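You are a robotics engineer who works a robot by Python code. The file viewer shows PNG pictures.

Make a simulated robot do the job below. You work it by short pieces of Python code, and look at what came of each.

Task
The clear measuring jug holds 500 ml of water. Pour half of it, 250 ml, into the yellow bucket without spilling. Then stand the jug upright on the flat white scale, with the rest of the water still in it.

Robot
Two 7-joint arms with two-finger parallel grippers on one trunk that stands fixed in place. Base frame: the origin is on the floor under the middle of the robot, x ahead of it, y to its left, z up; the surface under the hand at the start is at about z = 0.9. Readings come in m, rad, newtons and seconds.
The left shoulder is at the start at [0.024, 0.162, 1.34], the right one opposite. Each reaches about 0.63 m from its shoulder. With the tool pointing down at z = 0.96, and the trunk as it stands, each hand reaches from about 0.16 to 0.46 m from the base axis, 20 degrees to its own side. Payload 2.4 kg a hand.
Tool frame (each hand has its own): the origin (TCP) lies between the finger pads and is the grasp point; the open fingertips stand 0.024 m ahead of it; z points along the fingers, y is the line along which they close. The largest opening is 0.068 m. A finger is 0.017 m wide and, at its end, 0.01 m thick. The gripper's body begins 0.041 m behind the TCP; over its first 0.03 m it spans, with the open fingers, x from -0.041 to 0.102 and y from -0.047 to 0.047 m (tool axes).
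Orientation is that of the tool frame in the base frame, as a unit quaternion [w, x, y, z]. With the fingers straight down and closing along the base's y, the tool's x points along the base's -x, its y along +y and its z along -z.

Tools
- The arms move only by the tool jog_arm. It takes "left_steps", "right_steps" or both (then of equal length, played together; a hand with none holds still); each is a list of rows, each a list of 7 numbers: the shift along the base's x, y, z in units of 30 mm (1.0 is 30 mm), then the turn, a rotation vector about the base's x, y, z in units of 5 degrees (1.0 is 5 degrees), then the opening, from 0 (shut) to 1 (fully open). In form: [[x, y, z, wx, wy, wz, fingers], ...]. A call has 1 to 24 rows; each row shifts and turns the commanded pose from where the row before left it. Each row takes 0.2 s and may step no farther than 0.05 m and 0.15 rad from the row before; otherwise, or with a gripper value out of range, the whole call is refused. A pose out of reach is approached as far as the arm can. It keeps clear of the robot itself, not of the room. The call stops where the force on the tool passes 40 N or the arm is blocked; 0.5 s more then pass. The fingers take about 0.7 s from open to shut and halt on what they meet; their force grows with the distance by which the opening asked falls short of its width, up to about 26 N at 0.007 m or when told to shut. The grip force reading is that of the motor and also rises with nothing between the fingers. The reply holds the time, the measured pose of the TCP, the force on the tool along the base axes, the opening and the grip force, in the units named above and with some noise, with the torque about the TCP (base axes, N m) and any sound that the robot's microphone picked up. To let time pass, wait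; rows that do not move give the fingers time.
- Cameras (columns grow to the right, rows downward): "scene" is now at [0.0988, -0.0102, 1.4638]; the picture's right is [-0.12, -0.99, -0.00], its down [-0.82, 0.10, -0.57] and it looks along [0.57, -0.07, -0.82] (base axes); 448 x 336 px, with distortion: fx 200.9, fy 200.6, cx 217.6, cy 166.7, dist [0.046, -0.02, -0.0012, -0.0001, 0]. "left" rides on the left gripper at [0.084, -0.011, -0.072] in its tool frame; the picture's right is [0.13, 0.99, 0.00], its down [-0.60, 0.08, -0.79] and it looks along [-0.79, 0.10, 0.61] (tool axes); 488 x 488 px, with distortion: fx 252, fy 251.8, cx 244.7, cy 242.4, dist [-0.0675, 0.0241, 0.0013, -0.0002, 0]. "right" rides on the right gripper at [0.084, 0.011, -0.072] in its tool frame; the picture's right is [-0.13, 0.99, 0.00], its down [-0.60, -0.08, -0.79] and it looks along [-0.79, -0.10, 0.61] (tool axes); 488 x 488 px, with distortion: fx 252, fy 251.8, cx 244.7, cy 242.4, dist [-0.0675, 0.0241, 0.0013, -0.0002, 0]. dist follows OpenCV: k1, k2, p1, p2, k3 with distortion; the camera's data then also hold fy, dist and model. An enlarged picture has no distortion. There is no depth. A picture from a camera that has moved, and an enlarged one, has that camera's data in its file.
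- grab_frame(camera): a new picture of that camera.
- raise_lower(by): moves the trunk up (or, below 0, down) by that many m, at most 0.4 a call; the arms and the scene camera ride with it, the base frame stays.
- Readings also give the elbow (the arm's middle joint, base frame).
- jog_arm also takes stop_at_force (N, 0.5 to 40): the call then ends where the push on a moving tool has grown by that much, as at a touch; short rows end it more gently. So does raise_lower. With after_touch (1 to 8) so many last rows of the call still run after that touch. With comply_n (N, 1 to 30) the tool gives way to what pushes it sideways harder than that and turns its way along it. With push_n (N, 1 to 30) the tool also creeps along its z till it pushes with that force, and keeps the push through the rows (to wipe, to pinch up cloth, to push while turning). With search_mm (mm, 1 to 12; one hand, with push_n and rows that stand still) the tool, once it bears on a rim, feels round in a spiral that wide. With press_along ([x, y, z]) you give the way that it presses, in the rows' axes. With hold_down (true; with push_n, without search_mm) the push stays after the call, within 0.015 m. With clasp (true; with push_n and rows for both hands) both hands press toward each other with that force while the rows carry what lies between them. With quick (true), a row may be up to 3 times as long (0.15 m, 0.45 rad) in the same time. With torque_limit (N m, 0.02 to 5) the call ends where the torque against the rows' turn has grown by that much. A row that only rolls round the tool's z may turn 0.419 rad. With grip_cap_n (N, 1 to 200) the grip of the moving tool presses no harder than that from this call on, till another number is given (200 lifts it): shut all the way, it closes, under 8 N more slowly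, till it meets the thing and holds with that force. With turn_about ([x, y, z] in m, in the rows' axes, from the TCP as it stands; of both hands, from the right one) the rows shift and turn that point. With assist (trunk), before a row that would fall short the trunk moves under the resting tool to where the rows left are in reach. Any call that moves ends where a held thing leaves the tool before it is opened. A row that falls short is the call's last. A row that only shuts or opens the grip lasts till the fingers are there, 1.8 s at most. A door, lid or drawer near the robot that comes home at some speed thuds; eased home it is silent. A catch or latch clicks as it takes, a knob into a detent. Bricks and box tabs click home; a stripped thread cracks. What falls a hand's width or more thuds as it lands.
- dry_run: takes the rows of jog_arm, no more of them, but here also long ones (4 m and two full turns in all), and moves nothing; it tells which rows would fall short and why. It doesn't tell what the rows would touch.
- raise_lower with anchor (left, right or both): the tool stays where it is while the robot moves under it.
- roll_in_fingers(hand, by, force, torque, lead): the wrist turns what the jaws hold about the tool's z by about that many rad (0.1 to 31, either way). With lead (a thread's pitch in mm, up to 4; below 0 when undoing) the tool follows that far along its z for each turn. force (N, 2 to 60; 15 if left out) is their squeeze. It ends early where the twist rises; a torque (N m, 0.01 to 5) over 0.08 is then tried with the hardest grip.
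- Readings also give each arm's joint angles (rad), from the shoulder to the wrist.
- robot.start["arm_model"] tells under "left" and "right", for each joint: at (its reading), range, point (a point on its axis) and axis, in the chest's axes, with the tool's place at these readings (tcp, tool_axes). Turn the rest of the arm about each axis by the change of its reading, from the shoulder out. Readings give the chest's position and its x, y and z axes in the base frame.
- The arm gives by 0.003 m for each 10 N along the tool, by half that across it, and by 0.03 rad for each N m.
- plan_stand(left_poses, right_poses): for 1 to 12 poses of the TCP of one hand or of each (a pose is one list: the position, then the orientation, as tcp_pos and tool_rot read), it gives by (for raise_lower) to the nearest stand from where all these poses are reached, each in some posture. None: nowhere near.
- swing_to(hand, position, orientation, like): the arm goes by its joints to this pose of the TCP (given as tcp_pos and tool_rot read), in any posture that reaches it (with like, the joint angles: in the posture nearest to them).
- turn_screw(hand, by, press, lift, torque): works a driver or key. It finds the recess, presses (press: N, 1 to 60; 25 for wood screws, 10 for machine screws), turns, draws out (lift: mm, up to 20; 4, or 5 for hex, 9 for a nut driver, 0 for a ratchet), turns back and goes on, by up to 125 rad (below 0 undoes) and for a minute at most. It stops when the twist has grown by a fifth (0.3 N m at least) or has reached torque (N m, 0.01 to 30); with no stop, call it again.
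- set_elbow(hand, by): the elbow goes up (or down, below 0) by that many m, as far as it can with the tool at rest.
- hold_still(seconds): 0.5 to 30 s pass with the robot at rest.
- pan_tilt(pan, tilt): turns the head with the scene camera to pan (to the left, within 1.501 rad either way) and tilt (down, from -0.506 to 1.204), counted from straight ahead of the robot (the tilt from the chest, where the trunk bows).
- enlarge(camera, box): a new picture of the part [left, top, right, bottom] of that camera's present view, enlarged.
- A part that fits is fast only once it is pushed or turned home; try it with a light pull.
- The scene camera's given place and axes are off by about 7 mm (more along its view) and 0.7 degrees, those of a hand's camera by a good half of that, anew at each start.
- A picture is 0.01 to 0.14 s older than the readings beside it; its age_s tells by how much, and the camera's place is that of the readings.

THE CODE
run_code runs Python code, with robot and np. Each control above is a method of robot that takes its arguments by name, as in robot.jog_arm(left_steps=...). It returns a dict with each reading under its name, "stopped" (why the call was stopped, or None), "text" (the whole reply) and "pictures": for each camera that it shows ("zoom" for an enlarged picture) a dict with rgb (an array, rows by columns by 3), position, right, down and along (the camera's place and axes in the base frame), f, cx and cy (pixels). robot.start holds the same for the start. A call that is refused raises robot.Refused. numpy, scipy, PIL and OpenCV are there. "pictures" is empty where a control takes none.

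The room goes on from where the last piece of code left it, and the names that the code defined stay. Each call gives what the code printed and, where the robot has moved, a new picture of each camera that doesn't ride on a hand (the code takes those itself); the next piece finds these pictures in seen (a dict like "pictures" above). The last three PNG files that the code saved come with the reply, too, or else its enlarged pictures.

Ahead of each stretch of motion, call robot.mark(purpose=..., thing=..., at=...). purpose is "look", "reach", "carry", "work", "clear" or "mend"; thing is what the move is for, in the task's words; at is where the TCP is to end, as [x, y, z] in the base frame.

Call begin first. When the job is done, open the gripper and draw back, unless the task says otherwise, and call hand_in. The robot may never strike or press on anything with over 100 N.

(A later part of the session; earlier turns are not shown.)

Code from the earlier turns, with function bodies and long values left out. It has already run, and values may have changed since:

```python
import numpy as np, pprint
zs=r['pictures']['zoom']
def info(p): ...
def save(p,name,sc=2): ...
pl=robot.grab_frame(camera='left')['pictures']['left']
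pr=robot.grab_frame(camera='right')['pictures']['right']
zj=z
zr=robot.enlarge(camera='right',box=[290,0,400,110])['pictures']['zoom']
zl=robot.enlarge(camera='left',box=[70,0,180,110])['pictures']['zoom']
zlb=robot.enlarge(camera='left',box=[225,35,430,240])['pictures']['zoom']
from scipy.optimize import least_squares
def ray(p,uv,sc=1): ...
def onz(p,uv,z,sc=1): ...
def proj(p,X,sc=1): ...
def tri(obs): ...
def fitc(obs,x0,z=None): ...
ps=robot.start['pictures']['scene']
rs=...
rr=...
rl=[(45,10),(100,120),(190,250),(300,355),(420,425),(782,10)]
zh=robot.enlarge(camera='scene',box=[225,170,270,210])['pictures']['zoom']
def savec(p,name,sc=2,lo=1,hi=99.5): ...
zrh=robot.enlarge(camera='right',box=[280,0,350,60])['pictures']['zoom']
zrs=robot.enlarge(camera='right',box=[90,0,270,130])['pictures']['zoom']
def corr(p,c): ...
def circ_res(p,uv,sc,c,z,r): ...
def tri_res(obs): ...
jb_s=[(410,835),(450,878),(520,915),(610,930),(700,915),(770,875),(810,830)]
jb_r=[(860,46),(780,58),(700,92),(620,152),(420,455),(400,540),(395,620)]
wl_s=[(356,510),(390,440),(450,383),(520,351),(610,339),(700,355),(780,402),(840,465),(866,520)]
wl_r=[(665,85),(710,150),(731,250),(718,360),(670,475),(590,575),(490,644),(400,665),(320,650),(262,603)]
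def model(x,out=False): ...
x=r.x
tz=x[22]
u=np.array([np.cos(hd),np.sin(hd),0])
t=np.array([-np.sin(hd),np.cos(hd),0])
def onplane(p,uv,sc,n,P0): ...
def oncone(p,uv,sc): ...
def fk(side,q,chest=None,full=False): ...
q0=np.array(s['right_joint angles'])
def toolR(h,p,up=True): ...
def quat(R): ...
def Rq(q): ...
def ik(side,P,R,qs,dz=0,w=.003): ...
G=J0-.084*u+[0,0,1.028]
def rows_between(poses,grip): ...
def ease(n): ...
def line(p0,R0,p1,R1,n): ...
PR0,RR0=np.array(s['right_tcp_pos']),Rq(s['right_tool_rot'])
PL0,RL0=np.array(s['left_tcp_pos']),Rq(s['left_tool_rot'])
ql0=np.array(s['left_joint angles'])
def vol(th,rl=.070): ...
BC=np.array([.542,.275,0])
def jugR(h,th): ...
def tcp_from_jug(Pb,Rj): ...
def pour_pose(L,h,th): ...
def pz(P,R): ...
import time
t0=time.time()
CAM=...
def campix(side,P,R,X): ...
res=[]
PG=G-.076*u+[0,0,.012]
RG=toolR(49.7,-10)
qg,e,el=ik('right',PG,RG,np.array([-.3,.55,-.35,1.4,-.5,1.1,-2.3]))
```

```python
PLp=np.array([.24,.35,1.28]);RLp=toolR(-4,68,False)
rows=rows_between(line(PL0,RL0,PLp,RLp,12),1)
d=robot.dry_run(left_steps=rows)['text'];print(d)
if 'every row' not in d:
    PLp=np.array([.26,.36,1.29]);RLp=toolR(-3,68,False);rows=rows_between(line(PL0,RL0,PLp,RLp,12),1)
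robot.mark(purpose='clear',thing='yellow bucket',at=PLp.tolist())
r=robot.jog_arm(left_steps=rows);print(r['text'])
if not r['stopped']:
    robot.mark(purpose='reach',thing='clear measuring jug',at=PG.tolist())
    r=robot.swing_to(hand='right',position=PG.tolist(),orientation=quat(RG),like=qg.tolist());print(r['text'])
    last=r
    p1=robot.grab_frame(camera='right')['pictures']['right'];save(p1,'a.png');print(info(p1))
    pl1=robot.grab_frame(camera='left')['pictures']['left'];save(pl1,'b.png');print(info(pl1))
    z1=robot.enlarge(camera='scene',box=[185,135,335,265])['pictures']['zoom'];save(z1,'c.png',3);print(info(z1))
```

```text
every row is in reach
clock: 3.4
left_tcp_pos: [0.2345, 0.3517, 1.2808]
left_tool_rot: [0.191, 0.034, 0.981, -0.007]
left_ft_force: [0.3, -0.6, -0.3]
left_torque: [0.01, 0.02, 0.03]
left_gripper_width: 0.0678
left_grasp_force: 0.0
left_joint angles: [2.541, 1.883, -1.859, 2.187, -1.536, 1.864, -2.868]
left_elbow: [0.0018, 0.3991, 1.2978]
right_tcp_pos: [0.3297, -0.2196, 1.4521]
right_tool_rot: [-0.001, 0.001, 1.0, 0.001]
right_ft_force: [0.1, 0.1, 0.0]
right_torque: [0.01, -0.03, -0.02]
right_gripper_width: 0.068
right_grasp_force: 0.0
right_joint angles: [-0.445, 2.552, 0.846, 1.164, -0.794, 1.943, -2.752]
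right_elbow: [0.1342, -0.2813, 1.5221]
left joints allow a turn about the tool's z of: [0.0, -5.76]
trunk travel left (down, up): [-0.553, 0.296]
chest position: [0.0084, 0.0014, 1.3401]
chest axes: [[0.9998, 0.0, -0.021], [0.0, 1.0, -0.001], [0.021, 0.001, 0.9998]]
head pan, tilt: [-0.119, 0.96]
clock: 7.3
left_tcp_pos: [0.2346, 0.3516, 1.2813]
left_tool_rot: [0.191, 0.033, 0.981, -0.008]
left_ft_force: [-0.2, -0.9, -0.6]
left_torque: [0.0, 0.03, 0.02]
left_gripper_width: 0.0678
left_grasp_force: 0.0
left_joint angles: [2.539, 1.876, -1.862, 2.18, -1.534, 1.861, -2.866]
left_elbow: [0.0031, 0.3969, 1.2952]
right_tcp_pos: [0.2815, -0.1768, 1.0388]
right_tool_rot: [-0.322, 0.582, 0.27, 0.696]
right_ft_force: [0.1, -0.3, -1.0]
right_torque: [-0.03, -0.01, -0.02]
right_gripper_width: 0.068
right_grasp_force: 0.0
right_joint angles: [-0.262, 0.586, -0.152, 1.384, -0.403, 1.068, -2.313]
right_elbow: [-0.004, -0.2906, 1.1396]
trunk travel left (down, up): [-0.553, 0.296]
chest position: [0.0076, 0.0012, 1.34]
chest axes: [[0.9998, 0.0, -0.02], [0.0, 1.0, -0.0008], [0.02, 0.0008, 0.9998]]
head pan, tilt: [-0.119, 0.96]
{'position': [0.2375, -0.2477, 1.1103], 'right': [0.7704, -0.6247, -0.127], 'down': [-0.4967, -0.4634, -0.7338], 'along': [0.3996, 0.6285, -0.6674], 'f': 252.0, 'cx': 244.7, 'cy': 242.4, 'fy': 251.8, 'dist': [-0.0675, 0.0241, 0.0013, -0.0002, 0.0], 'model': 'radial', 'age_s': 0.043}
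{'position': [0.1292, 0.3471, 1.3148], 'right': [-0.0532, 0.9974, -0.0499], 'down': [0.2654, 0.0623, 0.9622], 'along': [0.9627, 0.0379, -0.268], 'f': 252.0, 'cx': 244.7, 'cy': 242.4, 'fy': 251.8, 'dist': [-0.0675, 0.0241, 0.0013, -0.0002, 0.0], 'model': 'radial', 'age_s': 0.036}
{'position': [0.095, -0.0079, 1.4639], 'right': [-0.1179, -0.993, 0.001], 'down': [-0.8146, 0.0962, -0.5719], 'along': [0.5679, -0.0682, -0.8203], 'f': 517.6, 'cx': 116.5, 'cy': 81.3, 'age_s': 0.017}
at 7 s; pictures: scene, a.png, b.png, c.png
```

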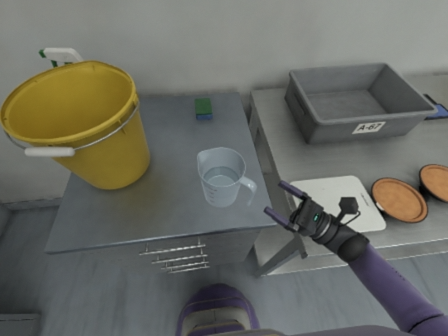

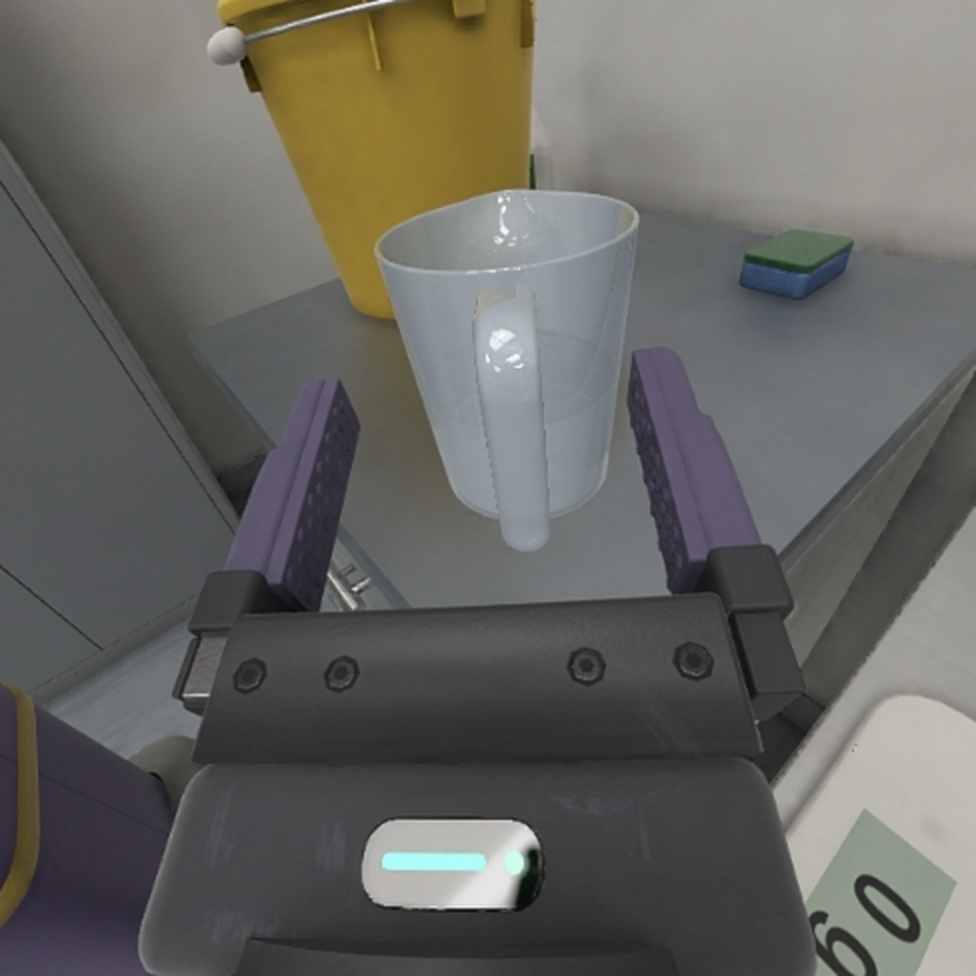

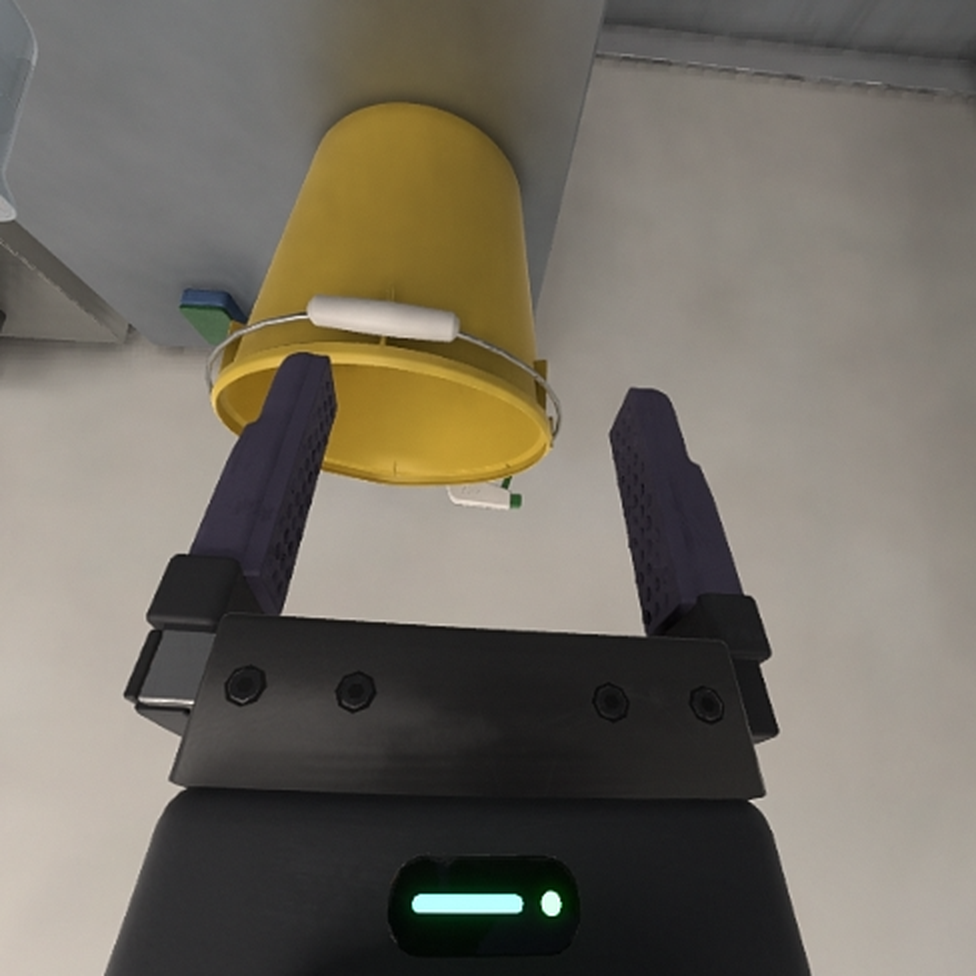

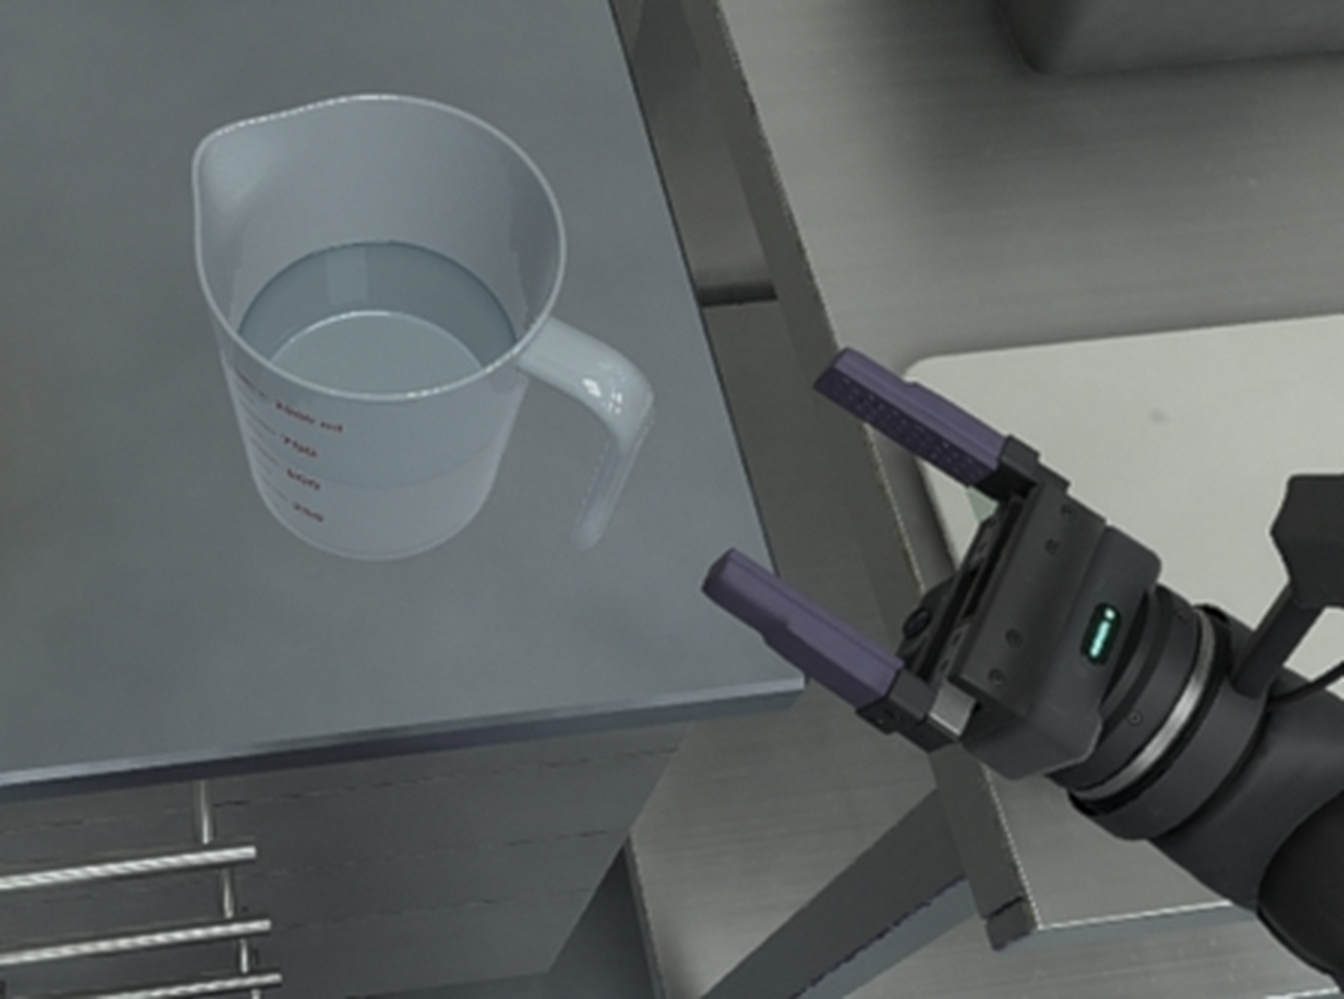

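```python
z2=robot.enlarge(camera='right',box=[145,85,350,290])['pictures']['zoom'];save(z2,'a.png',2);print(info(z2))
z3=robot.enlarge(camera='scene',box=[232,170,304,224])['pictures']['zoom'];save(z3,'b.png',3);print(info(z3))
z4=robot.enlarge(camera='left',box=[90,40,300,250])['pictures']['zoom'];save(z4,'c.png',2);print(info(z4))
```

```text
{'position': [0.2375, -0.2477, 1.1103], 'right': [0.7704, -0.6247, -0.127], 'down': [-0.4967, -0.4634, -0.7338], 'along': [0.3996, 0.6285, -0.6674], 'f': 579.7, 'cx': 237.0, 'cy': 376.2, 'age_s': 0.043}
{'position': [0.095, -0.0079, 1.4639], 'right': [-0.1179, -0.993, 0.001], 'down': [-0.8146, 0.0962, -0.5719], 'along': [0.5679, -0.0682, -0.8203], 'f': 1240.5, 'cx': -85.2, 'cy': -20.5, 'age_s': 0.017}
{'position': [0.1292, 0.3471, 1.3148], 'right': [-0.0532, 0.9974, -0.0499], 'down': [0.2654, 0.0623, 0.9622], 'along': [0.9627, 0.0379, -0.268], 'f': 557.3, 'cx': 359.6, 'cy': 470.9, 'age_s': 0.036}
at 7 s; pictures: a.png, b.png, c.png
```

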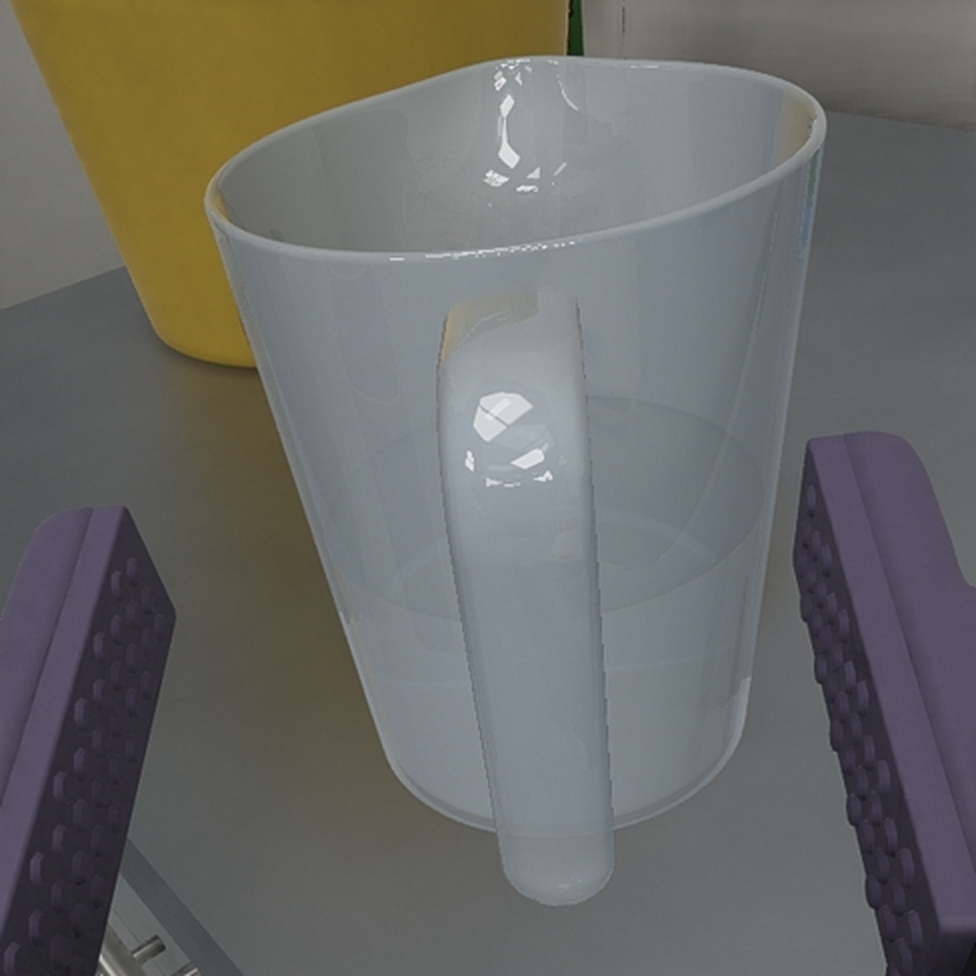

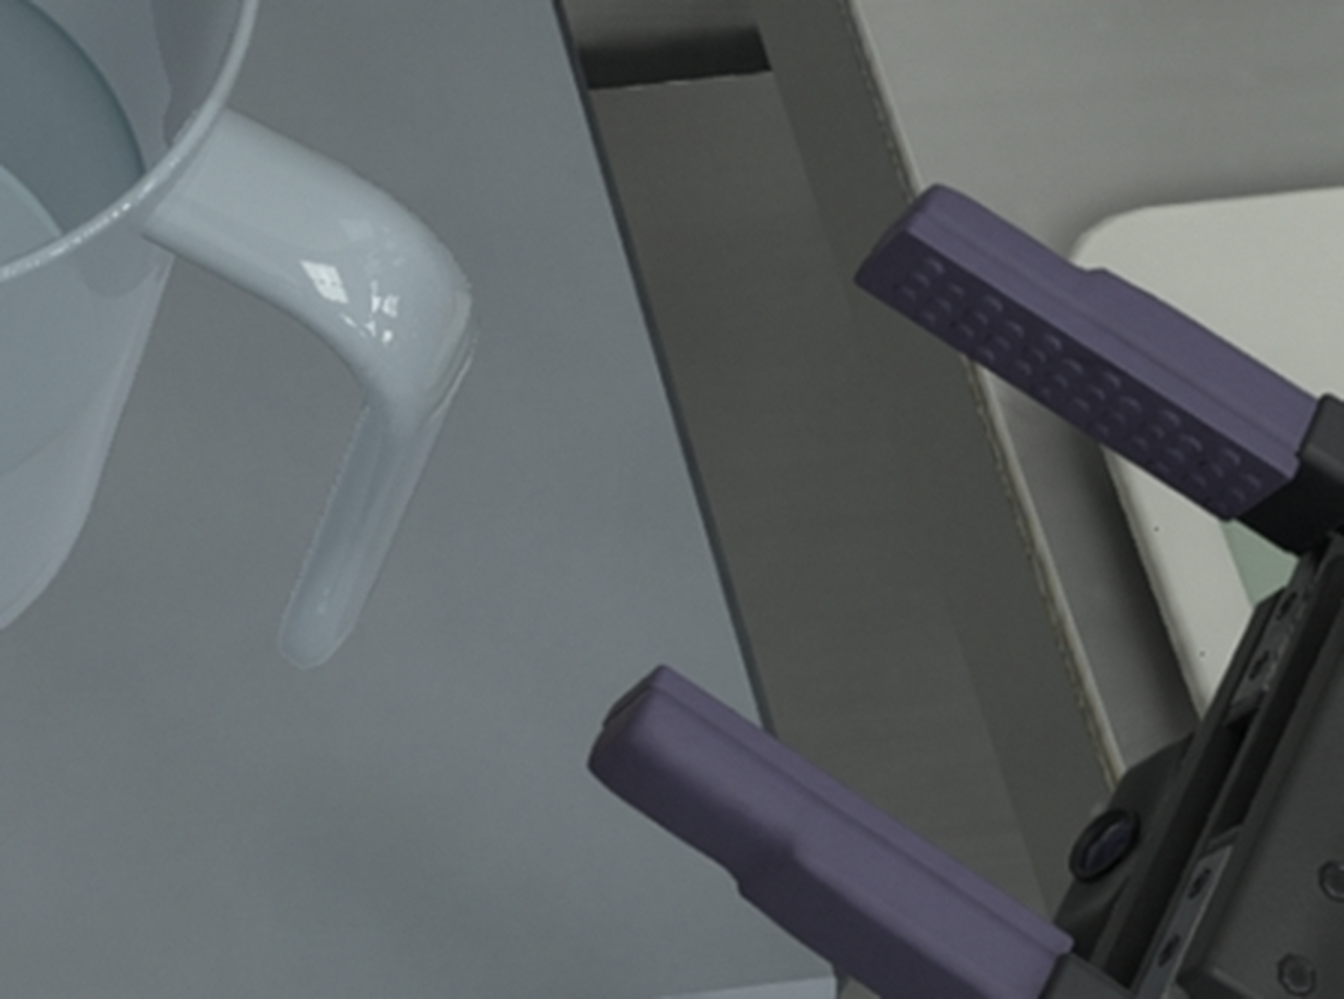

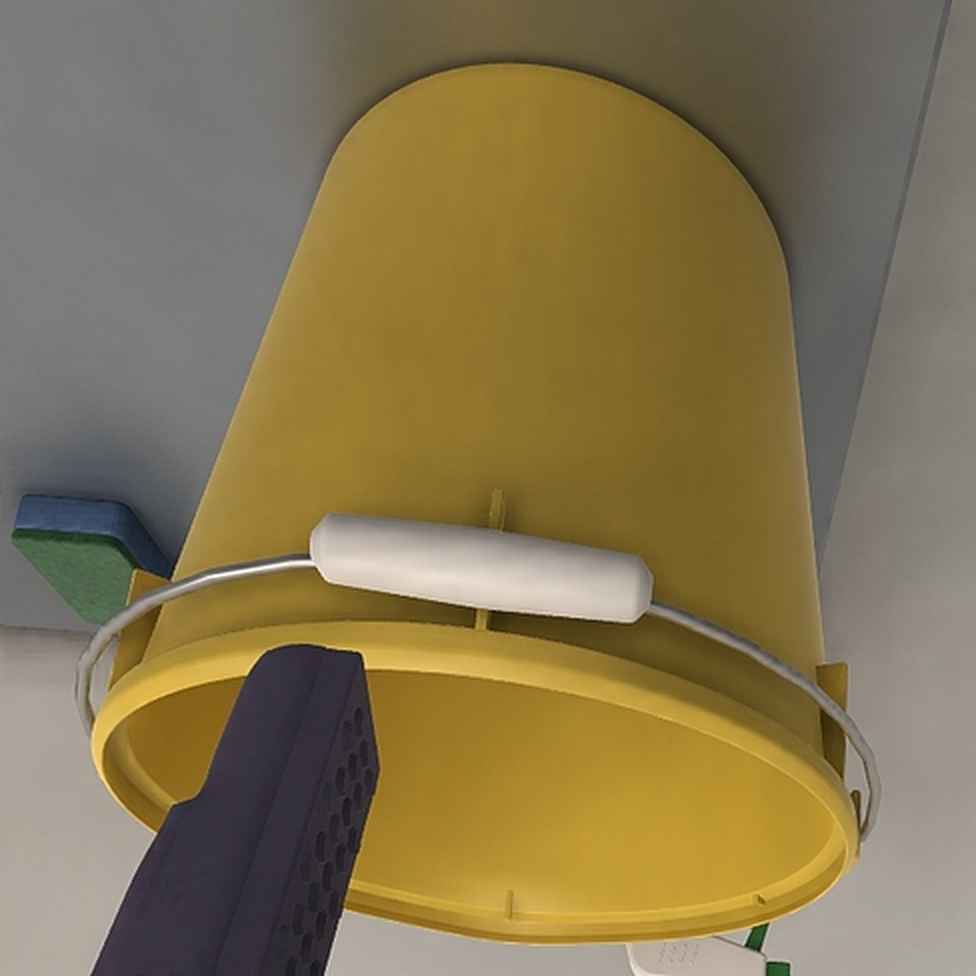

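```python
ang=np.linspace(0,2*np.pi,361)
def circ3(c,z,r): return np.stack([c[0]+r*np.cos(ang),c[1]+r*np.sin(ang),np.full_like(ang,z)],1)
def curve_res(p,uv,sc,C):
    U=proj(p,C,sc);uv=np.array(uv,float);a=U[:-1];d=U[1:]-U[:-1]
    w=uv[:,None]-a[None];tt=np.clip((w*d).sum(2)/(d*d).sum(1),0,1);e=w-tt[...,None]*d;i=np.argmin((e*e).sum(2),1);k=np.arange(len(uv))
    return (w[k,i,0]*d[i,1]-w[k,i,1]*d[i,0])/np.linalg.norm(d[i],axis=1)
r2=[(210,200),(225,165),(270,137),(230,228),(290,249),(400,257),(500,251),(600,236),(700,208),(780,172),(820,130),(805,95),(760,75)]
jb2=[(390,768),(420,800),(460,823),(490,831),(620,828),(670,810),(710,782),(738,745)]
wl2=[(380,449),(430,425),(600,398),(680,410),(740,442),(340,565),(390,604),(450,622),(610,613),(690,580),(750,530)]
b4=[(400,672),(500,680),(600,702),(700,737),(780,783),(200,686),(140,705),(500,940),(600,943),(700,938),(790,915),(840,880)]
bb4=[(335,155),(380,103),(440,73),(510,63),(600,78),(690,125),(760,195)]
bl0=[(600,232),(500,240),(400,266),(300,320),(200,400),(130,490),(690,242),(780,282),(880,600),(810,715),(700,815),(570,880),(180,850),(100,765)]
bb0=[(200,195),(260,130),(330,90),(400,76),(470,88),(530,120)]
bbs=[(447,480),(430,525),(380,560),(330,570),(280,562)]
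# tool pose from the camera's data
def tool_from_cam(p,side='right'):
    B=np.stack([p['right'],p['down'],p['along']],1);R=B@BT.T;U,_,Vt=np.linalg.svd(R);R=U@Vt
    return p['position']-R@CAM[side][0],R
Pt,Rt=np.array(last['right_tcp_pos']),Rq(last['right_tool_rot'])
BT=(Rt.T@np.stack([p1['right'],p1['down'],p1['along']],1)+RR0.T@np.stack([pr['right'],pr['down'],pr['along']],1))/2
print(tool_from_cam(p1)[0],Pt,Rt.T@(p1['position']-Pt))
tips=np.array([[.0085,-.034,.024],[-.0085,-.034,.024],[.0085,.034,.024],[-.0085,.034,.024]])
def model2(x,out=False):
    cs,cl,cr=x[0:6],x[6:12],x[12:18]
    jc=x[18:20];jz,jr,tz,jrb=x[20:24];bc=x[24:26];bz,br=x[26:28];wz,wr=x[28:30];brb=x[30];o=x[31:34];to=x[34:37]
    def mk(c,off): 
        def f(p):
            q=corr(p,c);q['position']=q['position']+off;return q
        return f
    S,L,R=mk(cs,o),mk(cl,o),mk(cr,o);S1,L1,R1=mk(cs,0),mk(cl,0),mk(cr,0)
    res=[cs[:3]/np.array([.004,.004,.007]),cs[3:]/np.radians(.45),cl[:3]/.0025,cl[3:]/np.radians(.3),cr[:3]/.0025,cr[3:]/np.radians(.3),o/.002,to/.001]
    for p,uv,sc in [(S(zj),rs,3),(R(zr),rr,2),(L(zl),rl,2),(R1(z2),r2,2)]: res.append(curve_res(p,uv,sc,circ3(jc,jz,jr))/2.5)
    for p,uv,sc in [(S(zj),jb_s,3),(R(zrh),jb_r,2),(R1(z2),jb2,2)]: res.append(curve_res(p,uv,sc,circ3(jc,tz+.002,jrb))/3)
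    for p,uv,sc in [(S(zj),wl_s,3),(R(zr),wl_r,2),(R1(z2),wl2,2)]: res.append(curve_res(p,uv,sc,circ3(jc,wz,wr))/4)
    for p,uv,sc in [(L(zlb),bl0,2),(L1(z4),b4,2)]: res.append(curve_res(p,uv,sc,circ3(bc,bz,br))/8)
    for p,uv,sc in [(L(zlb),bb0,2),(L1(z4),bb4,2),(S(ps),bbs,3),(R1(z2),[(160,340),(200,360),(250,367)],2)]: res.append(curve_res(p,uv,sc,circ3(bc,tz+.004,brb))/5)
    T=Pt+(tips+to)@Rt.T
    res.append((proj(R1(z2),T,2)-[(125,508),(176,613),(807,440),(793,563)]).ravel()/4)
    res.append((proj(S1(z3),T[[0,2,3]],3)-[(663,666),(908,228),(856,282)]).ravel()/5)
    pts={'spout':([(S(zj),(287,163),3),(R(zr),(790,725),2),(L(zl),(795,415),2)],.0015),
     'c1':([(S(ps),(716,277),3),(R(pr),(545,424),2),(L(pl),(247,382),2)],.003),
     'c3':([(S(ps),(131,757),3),(R1(p1),(189,335),2)],.003),
     'dot':([(S(zs),(179,104),1),(R(zrs),(484,239),2),(S1(z1),(1159,416),3)],.001),
     'd1':([(S(zs),(116,130),1),(R(zrs),(638,147),2),(R1(p1),(956,876),2)],.001),
     'd2':([(S(zs),(88,133),1),(R(zrs),(705,136),2),(R1(p1),(866,809),2)],.001)}
    X={}
    for k,(ob,s_) in pts.items():
        X[k],r=tri_res(ob);res.append(r/s_)
    res.append([(X['c1'][2]-tz)/.004,(X['c3'][2]-tz)/.004,(X['dot'][2]-X['d1'][2])/.002,(X['d2'][2]-X['d1'][2])/.002])
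    if out: return X,[round(float(np.sqrt(np.mean(np.square(a)))),2) for a in res]
    return np.concatenate(res)
r=least_squares(model2,np.r_[x[:30],.1,np.zeros(6)],x_scale=.01,loss='soft_l1');x2=r.x
sd=np.sqrt(np.diag(np.linalg.inv(r.jac.T@r.jac)))
print(r.cost,len(r.fun));print(x2[:18].reshape(3,6));print(x2[18:]);print(sd[18:]);X,rr_=model2(x2,True);print(X,rr_)
```

```text
[ 0.2846 -0.1753  1.0403] [ 0.2815 -0.1768  1.0388] [ 0.0849  0.0124 -0.0686]
30.282675899580067 242
[[-0.0001 -0.0061  0.0115 -0.006   0.0014 -0.0002]
 [ 0.0009 -0.0007  0.0019 -0.0027  0.0023 -0.0027]
 [-0.0009  0.0004  0.0012  0.0052 -0.0002 -0.0075]]
[ 0.3906 -0.0531  1.0461  0.0588  0.9016  0.0503  0.5431  0.2767  1.1681  0.1367  0.9692  0.0521  0.1045  0.0014  0.0009  0.0003  0.0025 -0.0002
  0.0001]
[0.001  0.0009 0.001  0.0002 0.0014 0.0004 0.0022 0.0017 0.0018 0.0013 0.0012 0.0003 0.0018 0.0007 0.0009 0.0011 0.0011 0.0007 0.0008]
{'spout': array([0.4361, 0.0012, 1.0468]), 'c1': array([ 0.8767, -0.1969,  0.9039]), 'c3': array([0.2807, 0.4164, 0.9011]), 'dot': array([ 0.3557, -0.357 ,  0.9226]), 'd1': array([ 0.3387, -0.2943,  0.9236]), 'd2': array([ 0.3392, -0.2716,  0.9211])} [1.3, 0.46, 0.52, 0.49, 0.37, 1.01, 0.49, 1.47, 0.65, 0.63, 0.39, 0.48, 0.46, 0.62, 0.18, 0.73, 0.24, 0.37, 0.33, 0.52, 0.43, 0.5, 0.35, 0.41, 0.94, 1.25, 0.23, 0.18, 0.16, 0.27, 0.46, 0.21, 0.73]
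at 7 s; pictures: none, as the robot has not moved
```

```python
CS,CL,CR=x2[0:6],x2[6:12],x2[12:18];jc=x2[18:20].copy();jz=x2[20];tz=x2[22];J0=np.r_[jc,0];H=jz-tz;LIP=np.array([.071,0,H])
BC=np.array([.5431,.2767,0]);BZ=1.168
q=corr(zh,CS);q['position']=q['position']+x2[31:34]
for name,uv,off in [('near inner',[(450,338),(520,375),(600,415),(660,448),(710,490),(745,535),(755,570),(720,665)],0.0095),('far outer',[(570,166),(650,205),(720,240),(790,285),(850,340),(890,400),(903,460),(885,520)],-0.0095)]:
    P=onplane(q,uv,3,t,J0+off*t);print(name,[(round(float(-(a-J0)@u),4),round(float(a[2]),4)) for a in P])
q=corr(z2,CR)
P=onplane(q,[(447,520),(597,520),(484,750),(609,750),(503,860),(614,860),(562,905)],2,u,J0-.096*u);print((P-J0)@t,P[:,2])
P=onplane(q,[(510,292)],2,u,J0-.0585*u);print((P-J0)@t,P[:,2])
for i in range(3):
    r=robot.hold_still(seconds=1.0);print({k:v for k,v in r.items() if ('right' in k or 'clock' in k or 'mean' in k) and 'joint' not in k})
print(r['text'])
```

```text
near inner [(0.0572, 1.0312), (0.065, 1.0316), (0.0737, 1.0323), (0.0803, 1.0324), (0.0861, 1.0299), (0.0906, 1.0254), (0.0925, 1.02), (0.0919, 0.9984)]
far outer [(0.0589, 1.0391), (0.0678, 1.0398), (0.0754, 1.0402), (0.0832, 1.039), (0.0904, 1.0352), (0.0959, 1.0288), (0.0989, 1.0196), (0.0992, 1.0071)]
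[ 0.011  -0.0111  0.0108 -0.0109  0.0105 -0.0106  0.0002] [1.0209 1.0186 0.9747 0.9726 0.9462 0.9443 0.9321]
[-0.0002] [1.0394]
{'clock': 8.3, 'left_mean force': [-0.08, -0.04, 0.17], 'right_tcp_pos': [0.2815, -0.177, 1.0393], 'right_tool_rot': [-0.322, 0.582, 0.27, 0.696], 'right_ft_force': [0.2, 0.0, 0.3], 'right_mean force': [0.35, 0.14, -0.13], 'right_torque': [0.0, 0.02, 0.0], 'right_gripper_width': 0.068, 'right_grasp_force': 0.2, 'right_elbow': [-0.0068, -0.2902, 1.1402]}
{'clock': 9.3, 'left_mean force': [-0.15, 0.03, 0.27], 'right_tcp_pos': [0.2815, -0.177, 1.0393], 'right_tool_rot': [-0.322, 0.582, 0.27, 0.696], 'right_ft_force': [0.2, -0.9, 0.0], 'right_mean force': [-0.16, 0.02, 0.15], 'right_torque': [0.03, 0.05, -0.01], 'right_gripper_width': 0.068, 'right_grasp_force': 0.0, 'right_elbow': [-0.0068, -0.2902, 1.1402]}
{'clock': 10.3, 'left_mean force': [0.04, -0.06, -0.13], 'right_tcp_pos': [0.2815, -0.177, 1.0393], 'right_tool_rot': [-0.322, 0.582, 0.27, 0.696], 'right_ft_force': [0.2, -0.1, 0.3], 'right_mean force': [-0.17, -0.06, -0.17], 'right_torque': [0.03, -0.01, 0.01], 'right_gripper_width': 0.068, 'right_grasp_force': 0.0, 'right_elbow': [-0.0068, -0.2902, 1.1402]}
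clock: 10.3
left_tcp_pos: [0.2346, 0.3516, 1.2813]
left_tool_rot: [0.191, 0.033, 0.981, -0.008]
left_ft_force: [-0.6, 0.5, -0.9]
left_mean force: [0.04, -0.06, -0.13]
left_torque: [-0.02, -0.02, 0.01]
left_gripper_width: 0.0678
left_grasp_force: 0.1
left_joint angles: [2.539, 1.876, -1.862, 2.18, -1.534, 1.861, -2.866]
left_elbow: [0.0031, 0.3969, 1.2952]
right_tcp_pos: [0.2815, -0.177, 1.0393]
right_tool_rot: [-0.322, 0.582, 0.27, 0.696]
right_ft_force: [0.2, -0.1, 0.3]
right_mean force: [-0.17, -0.06, -0.17]
right_torque: [0.03, -0.01, 0.01]
right_gripper_width: 0.068
right_grasp_force: 0.0
right_joint angles: [-0.262, 0.586, -0.152, 1.386, -0.401, 1.068, -2.311]
right_elbow: [-0.0068, -0.2902, 1.1402]
trunk travel left (down, up): [-0.553, 0.296]
chest position: [0.0076, 0.0012, 1.34]
chest axes: [[0.9998, 0.0, -0.02], [0.0, 1.0, -0.0008], [0.02, 0.0008, 0.9998]]
head pan, tilt: [-0.119, 0.96]
at 10 s; pictures: scene
```

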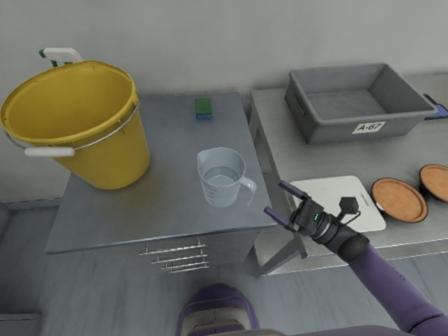

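```python
def short(r):
    print({k.replace('right_',''):v for k,v in r.items() if (k.startswith('right') or k in('clock','stopped','chest position') or 'sound' in k or 'hear' in k)})
G=J0-.0845*u+[0,0,1.029]
Pf=Pt+Rt@x2[34:37]
rows=rows_between(line(Pf,RG,G,RG,8),np.linspace(.95,.55,8))
d=robot.dry_run(right_steps=rows)['text'];print(d,G-Pf)
if 'every row' in d:
    robot.mark(purpose='reach',thing='clear measuring jug',at=G.tolist())
    last=robot.jog_arm(right_steps=rows);short(last)
    z5=robot.enlarge(camera='right',box=[100,60,420,380])['pictures']['zoom'];save(z5,'a.png',2);print(info(z5))
    z6=robot.enlarge(camera='scene',box=[215,160,287,214])['pictures']['zoom'];save(z6,'b.png',3)
```

```text
every row is in reach [ 0.0549  0.0595 -0.0123]
{'stopped': None, 'clock': 12.5, 'tcp_pos': [0.3375, -0.1172, 1.0275], 'tool_rot': [-0.323, 0.581, 0.27, 0.697], 'ft_force': [0.6, -0.3, -0.2], 'torque': [0.03, 0.02, 0.01], 'gripper_width': 0.0371, 'grasp_force': 0.1, 'joint angles': [-0.009, 0.426, -0.29, 1.222, -0.501, 0.976, -2.311], 'elbow': [0.0446, -0.2547, 1.1179], "right joints allow a turn about the tool's z of": [6.109, -0.873], 'chest position': [0.0081, 0.0016, 1.34]}
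{'position': [0.291, -0.1903, 1.0988], 'right': [0.7729, -0.6217, -0.1268], 'down': [-0.4937, -0.4637, -0.7357], 'along': [0.3986, 0.6311, -0.6654], 'f': 366.7, 'cx': 220.1, 'cy': 279.6, 'age_s': 0.043}
at 12 s; pictures: scene, a.png, b.png
```

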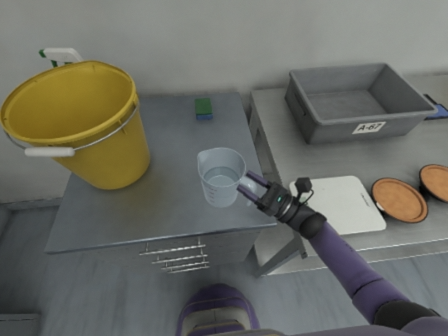

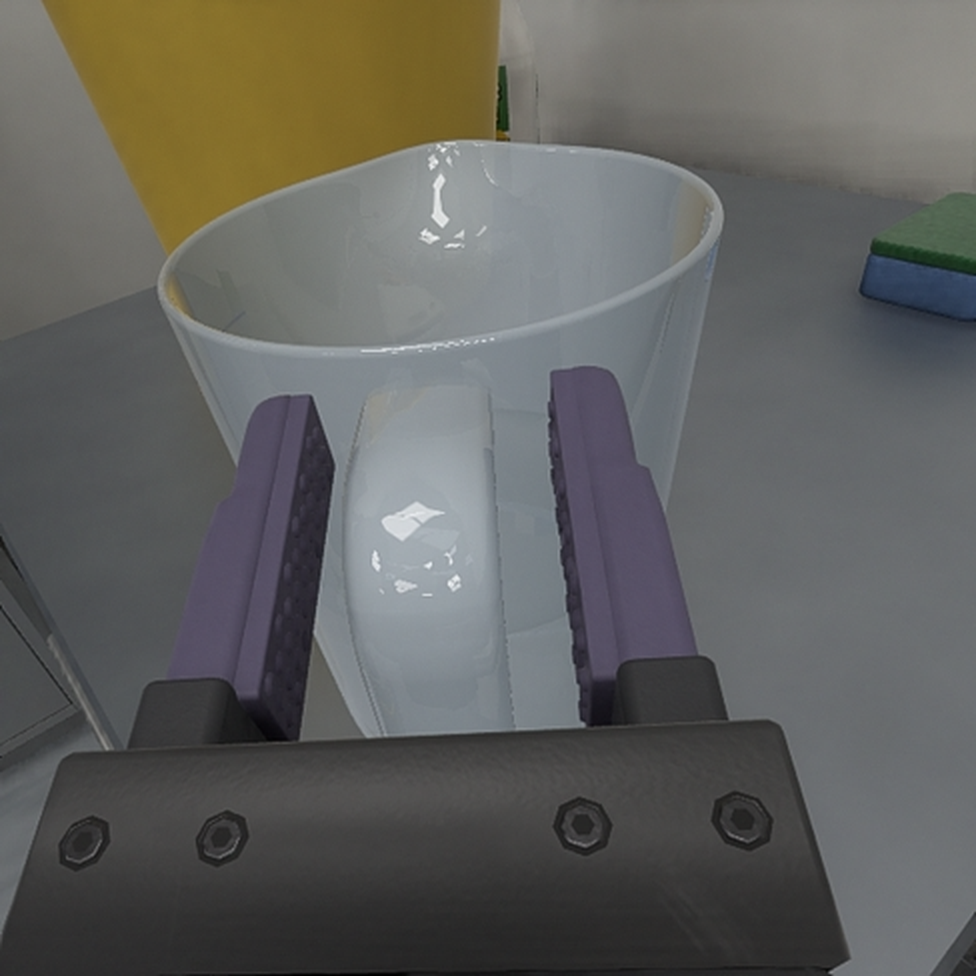

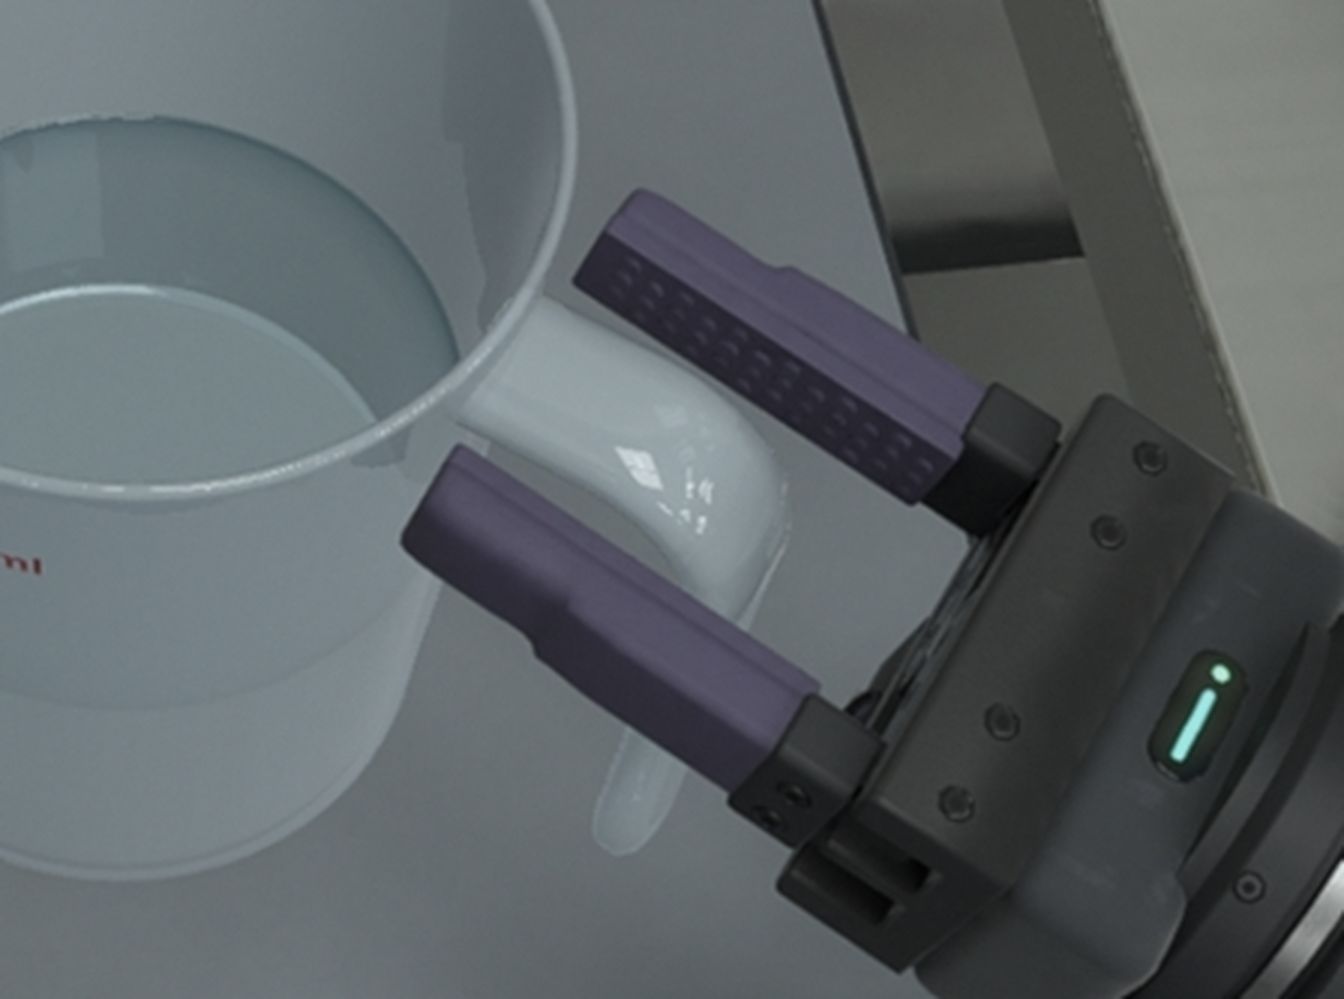

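```python
last=robot.jog_arm(right_steps=[[0,0,0,0,0,0,0]]);short(last)
z7=robot.enlarge(camera='right',box=[100,60,420,380])['pictures']['zoom'];save(z7,'a.png',2);print(info(z7))
g0=last
if .016<last['right_gripper_width']<.025:
    robot.mark(purpose='carry',thing='clear measuring jug',at=(G+[0,0,.03]).tolist())
    last=robot.jog_arm(right_steps=rows_between(line(G,RG,G+[0,0,.03],RG,6),0));short(last)
    z8=robot.enlarge(camera='right',box=[100,60,420,380])['pictures']['zoom'];save(z8,'b.png',2);print(info(z8))
    z9=robot.enlarge(camera='scene',box=[180,125,300,215])['pictures']['zoom'];save(z9,'c.png',3)
```

```text
{'stopped': None, 'clock': 13.0, 'tcp_pos': [0.3375, -0.1169, 1.0278], 'tool_rot': [-0.324, 0.581, 0.272, 0.695], 'ft_force': [-0.6, 0.3, 0.2], 'mean force': [0.07, 0.12, 0.0], 'torque': [0.03, 0.0, 0.04], 'gripper_width': 0.0218, 'grasp_force': 25.9, 'joint angles': [-0.009, 0.428, -0.291, 1.225, -0.503, 0.974, -2.309], 'elbow': [0.0448, -0.2548, 1.1172], "right joints allow a turn about the tool's z of": [6.109, -0.873], 'chest position': [0.0074, 0.0017, 1.3407]}
{'position': [0.2914, -0.1893, 1.0995], 'right': [0.7733, -0.621, -0.1277], 'down': [-0.4939, -0.4639, -0.7353], 'along': [0.3975, 0.6317, -0.6656], 'f': 366.7, 'cx': 220.1, 'cy': 279.6, 'age_s': 0.029}
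{'stopped': None, 'clock': 14.9, 'tcp_pos': [0.3385, -0.1176, 1.0582], 'tool_rot': [-0.321, 0.586, 0.273, 0.691], 'ft_force': [-0.6, -0.2, -6.7], 'torque': [-0.34, 0.29, -0.01], 'gripper_width': 0.0218, 'grasp_force': 25.6, 'joint angles': [-0.073, 0.501, -0.281, 1.45, -0.511, 0.831, -2.217], 'elbow': [0.0304, -0.2703, 1.1272], "right joints allow a turn about the tool's z of": [6.109, -1.047], 'chest position': [0.0091, 0.0006, 1.3408]}
{'position': [0.2925, -0.1877, 1.1297], 'right': [0.7723, -0.6223, -0.1276], 'down': [-0.5009, -0.473, -0.7248], 'along': [0.3907, 0.6237, -0.6771], 'f': 366.7, 'cx': 220.1, 'cy': 279.6, 'age_s': 0.018}
at 15 s; pictures: scene, a.png, b.png, c.png
```

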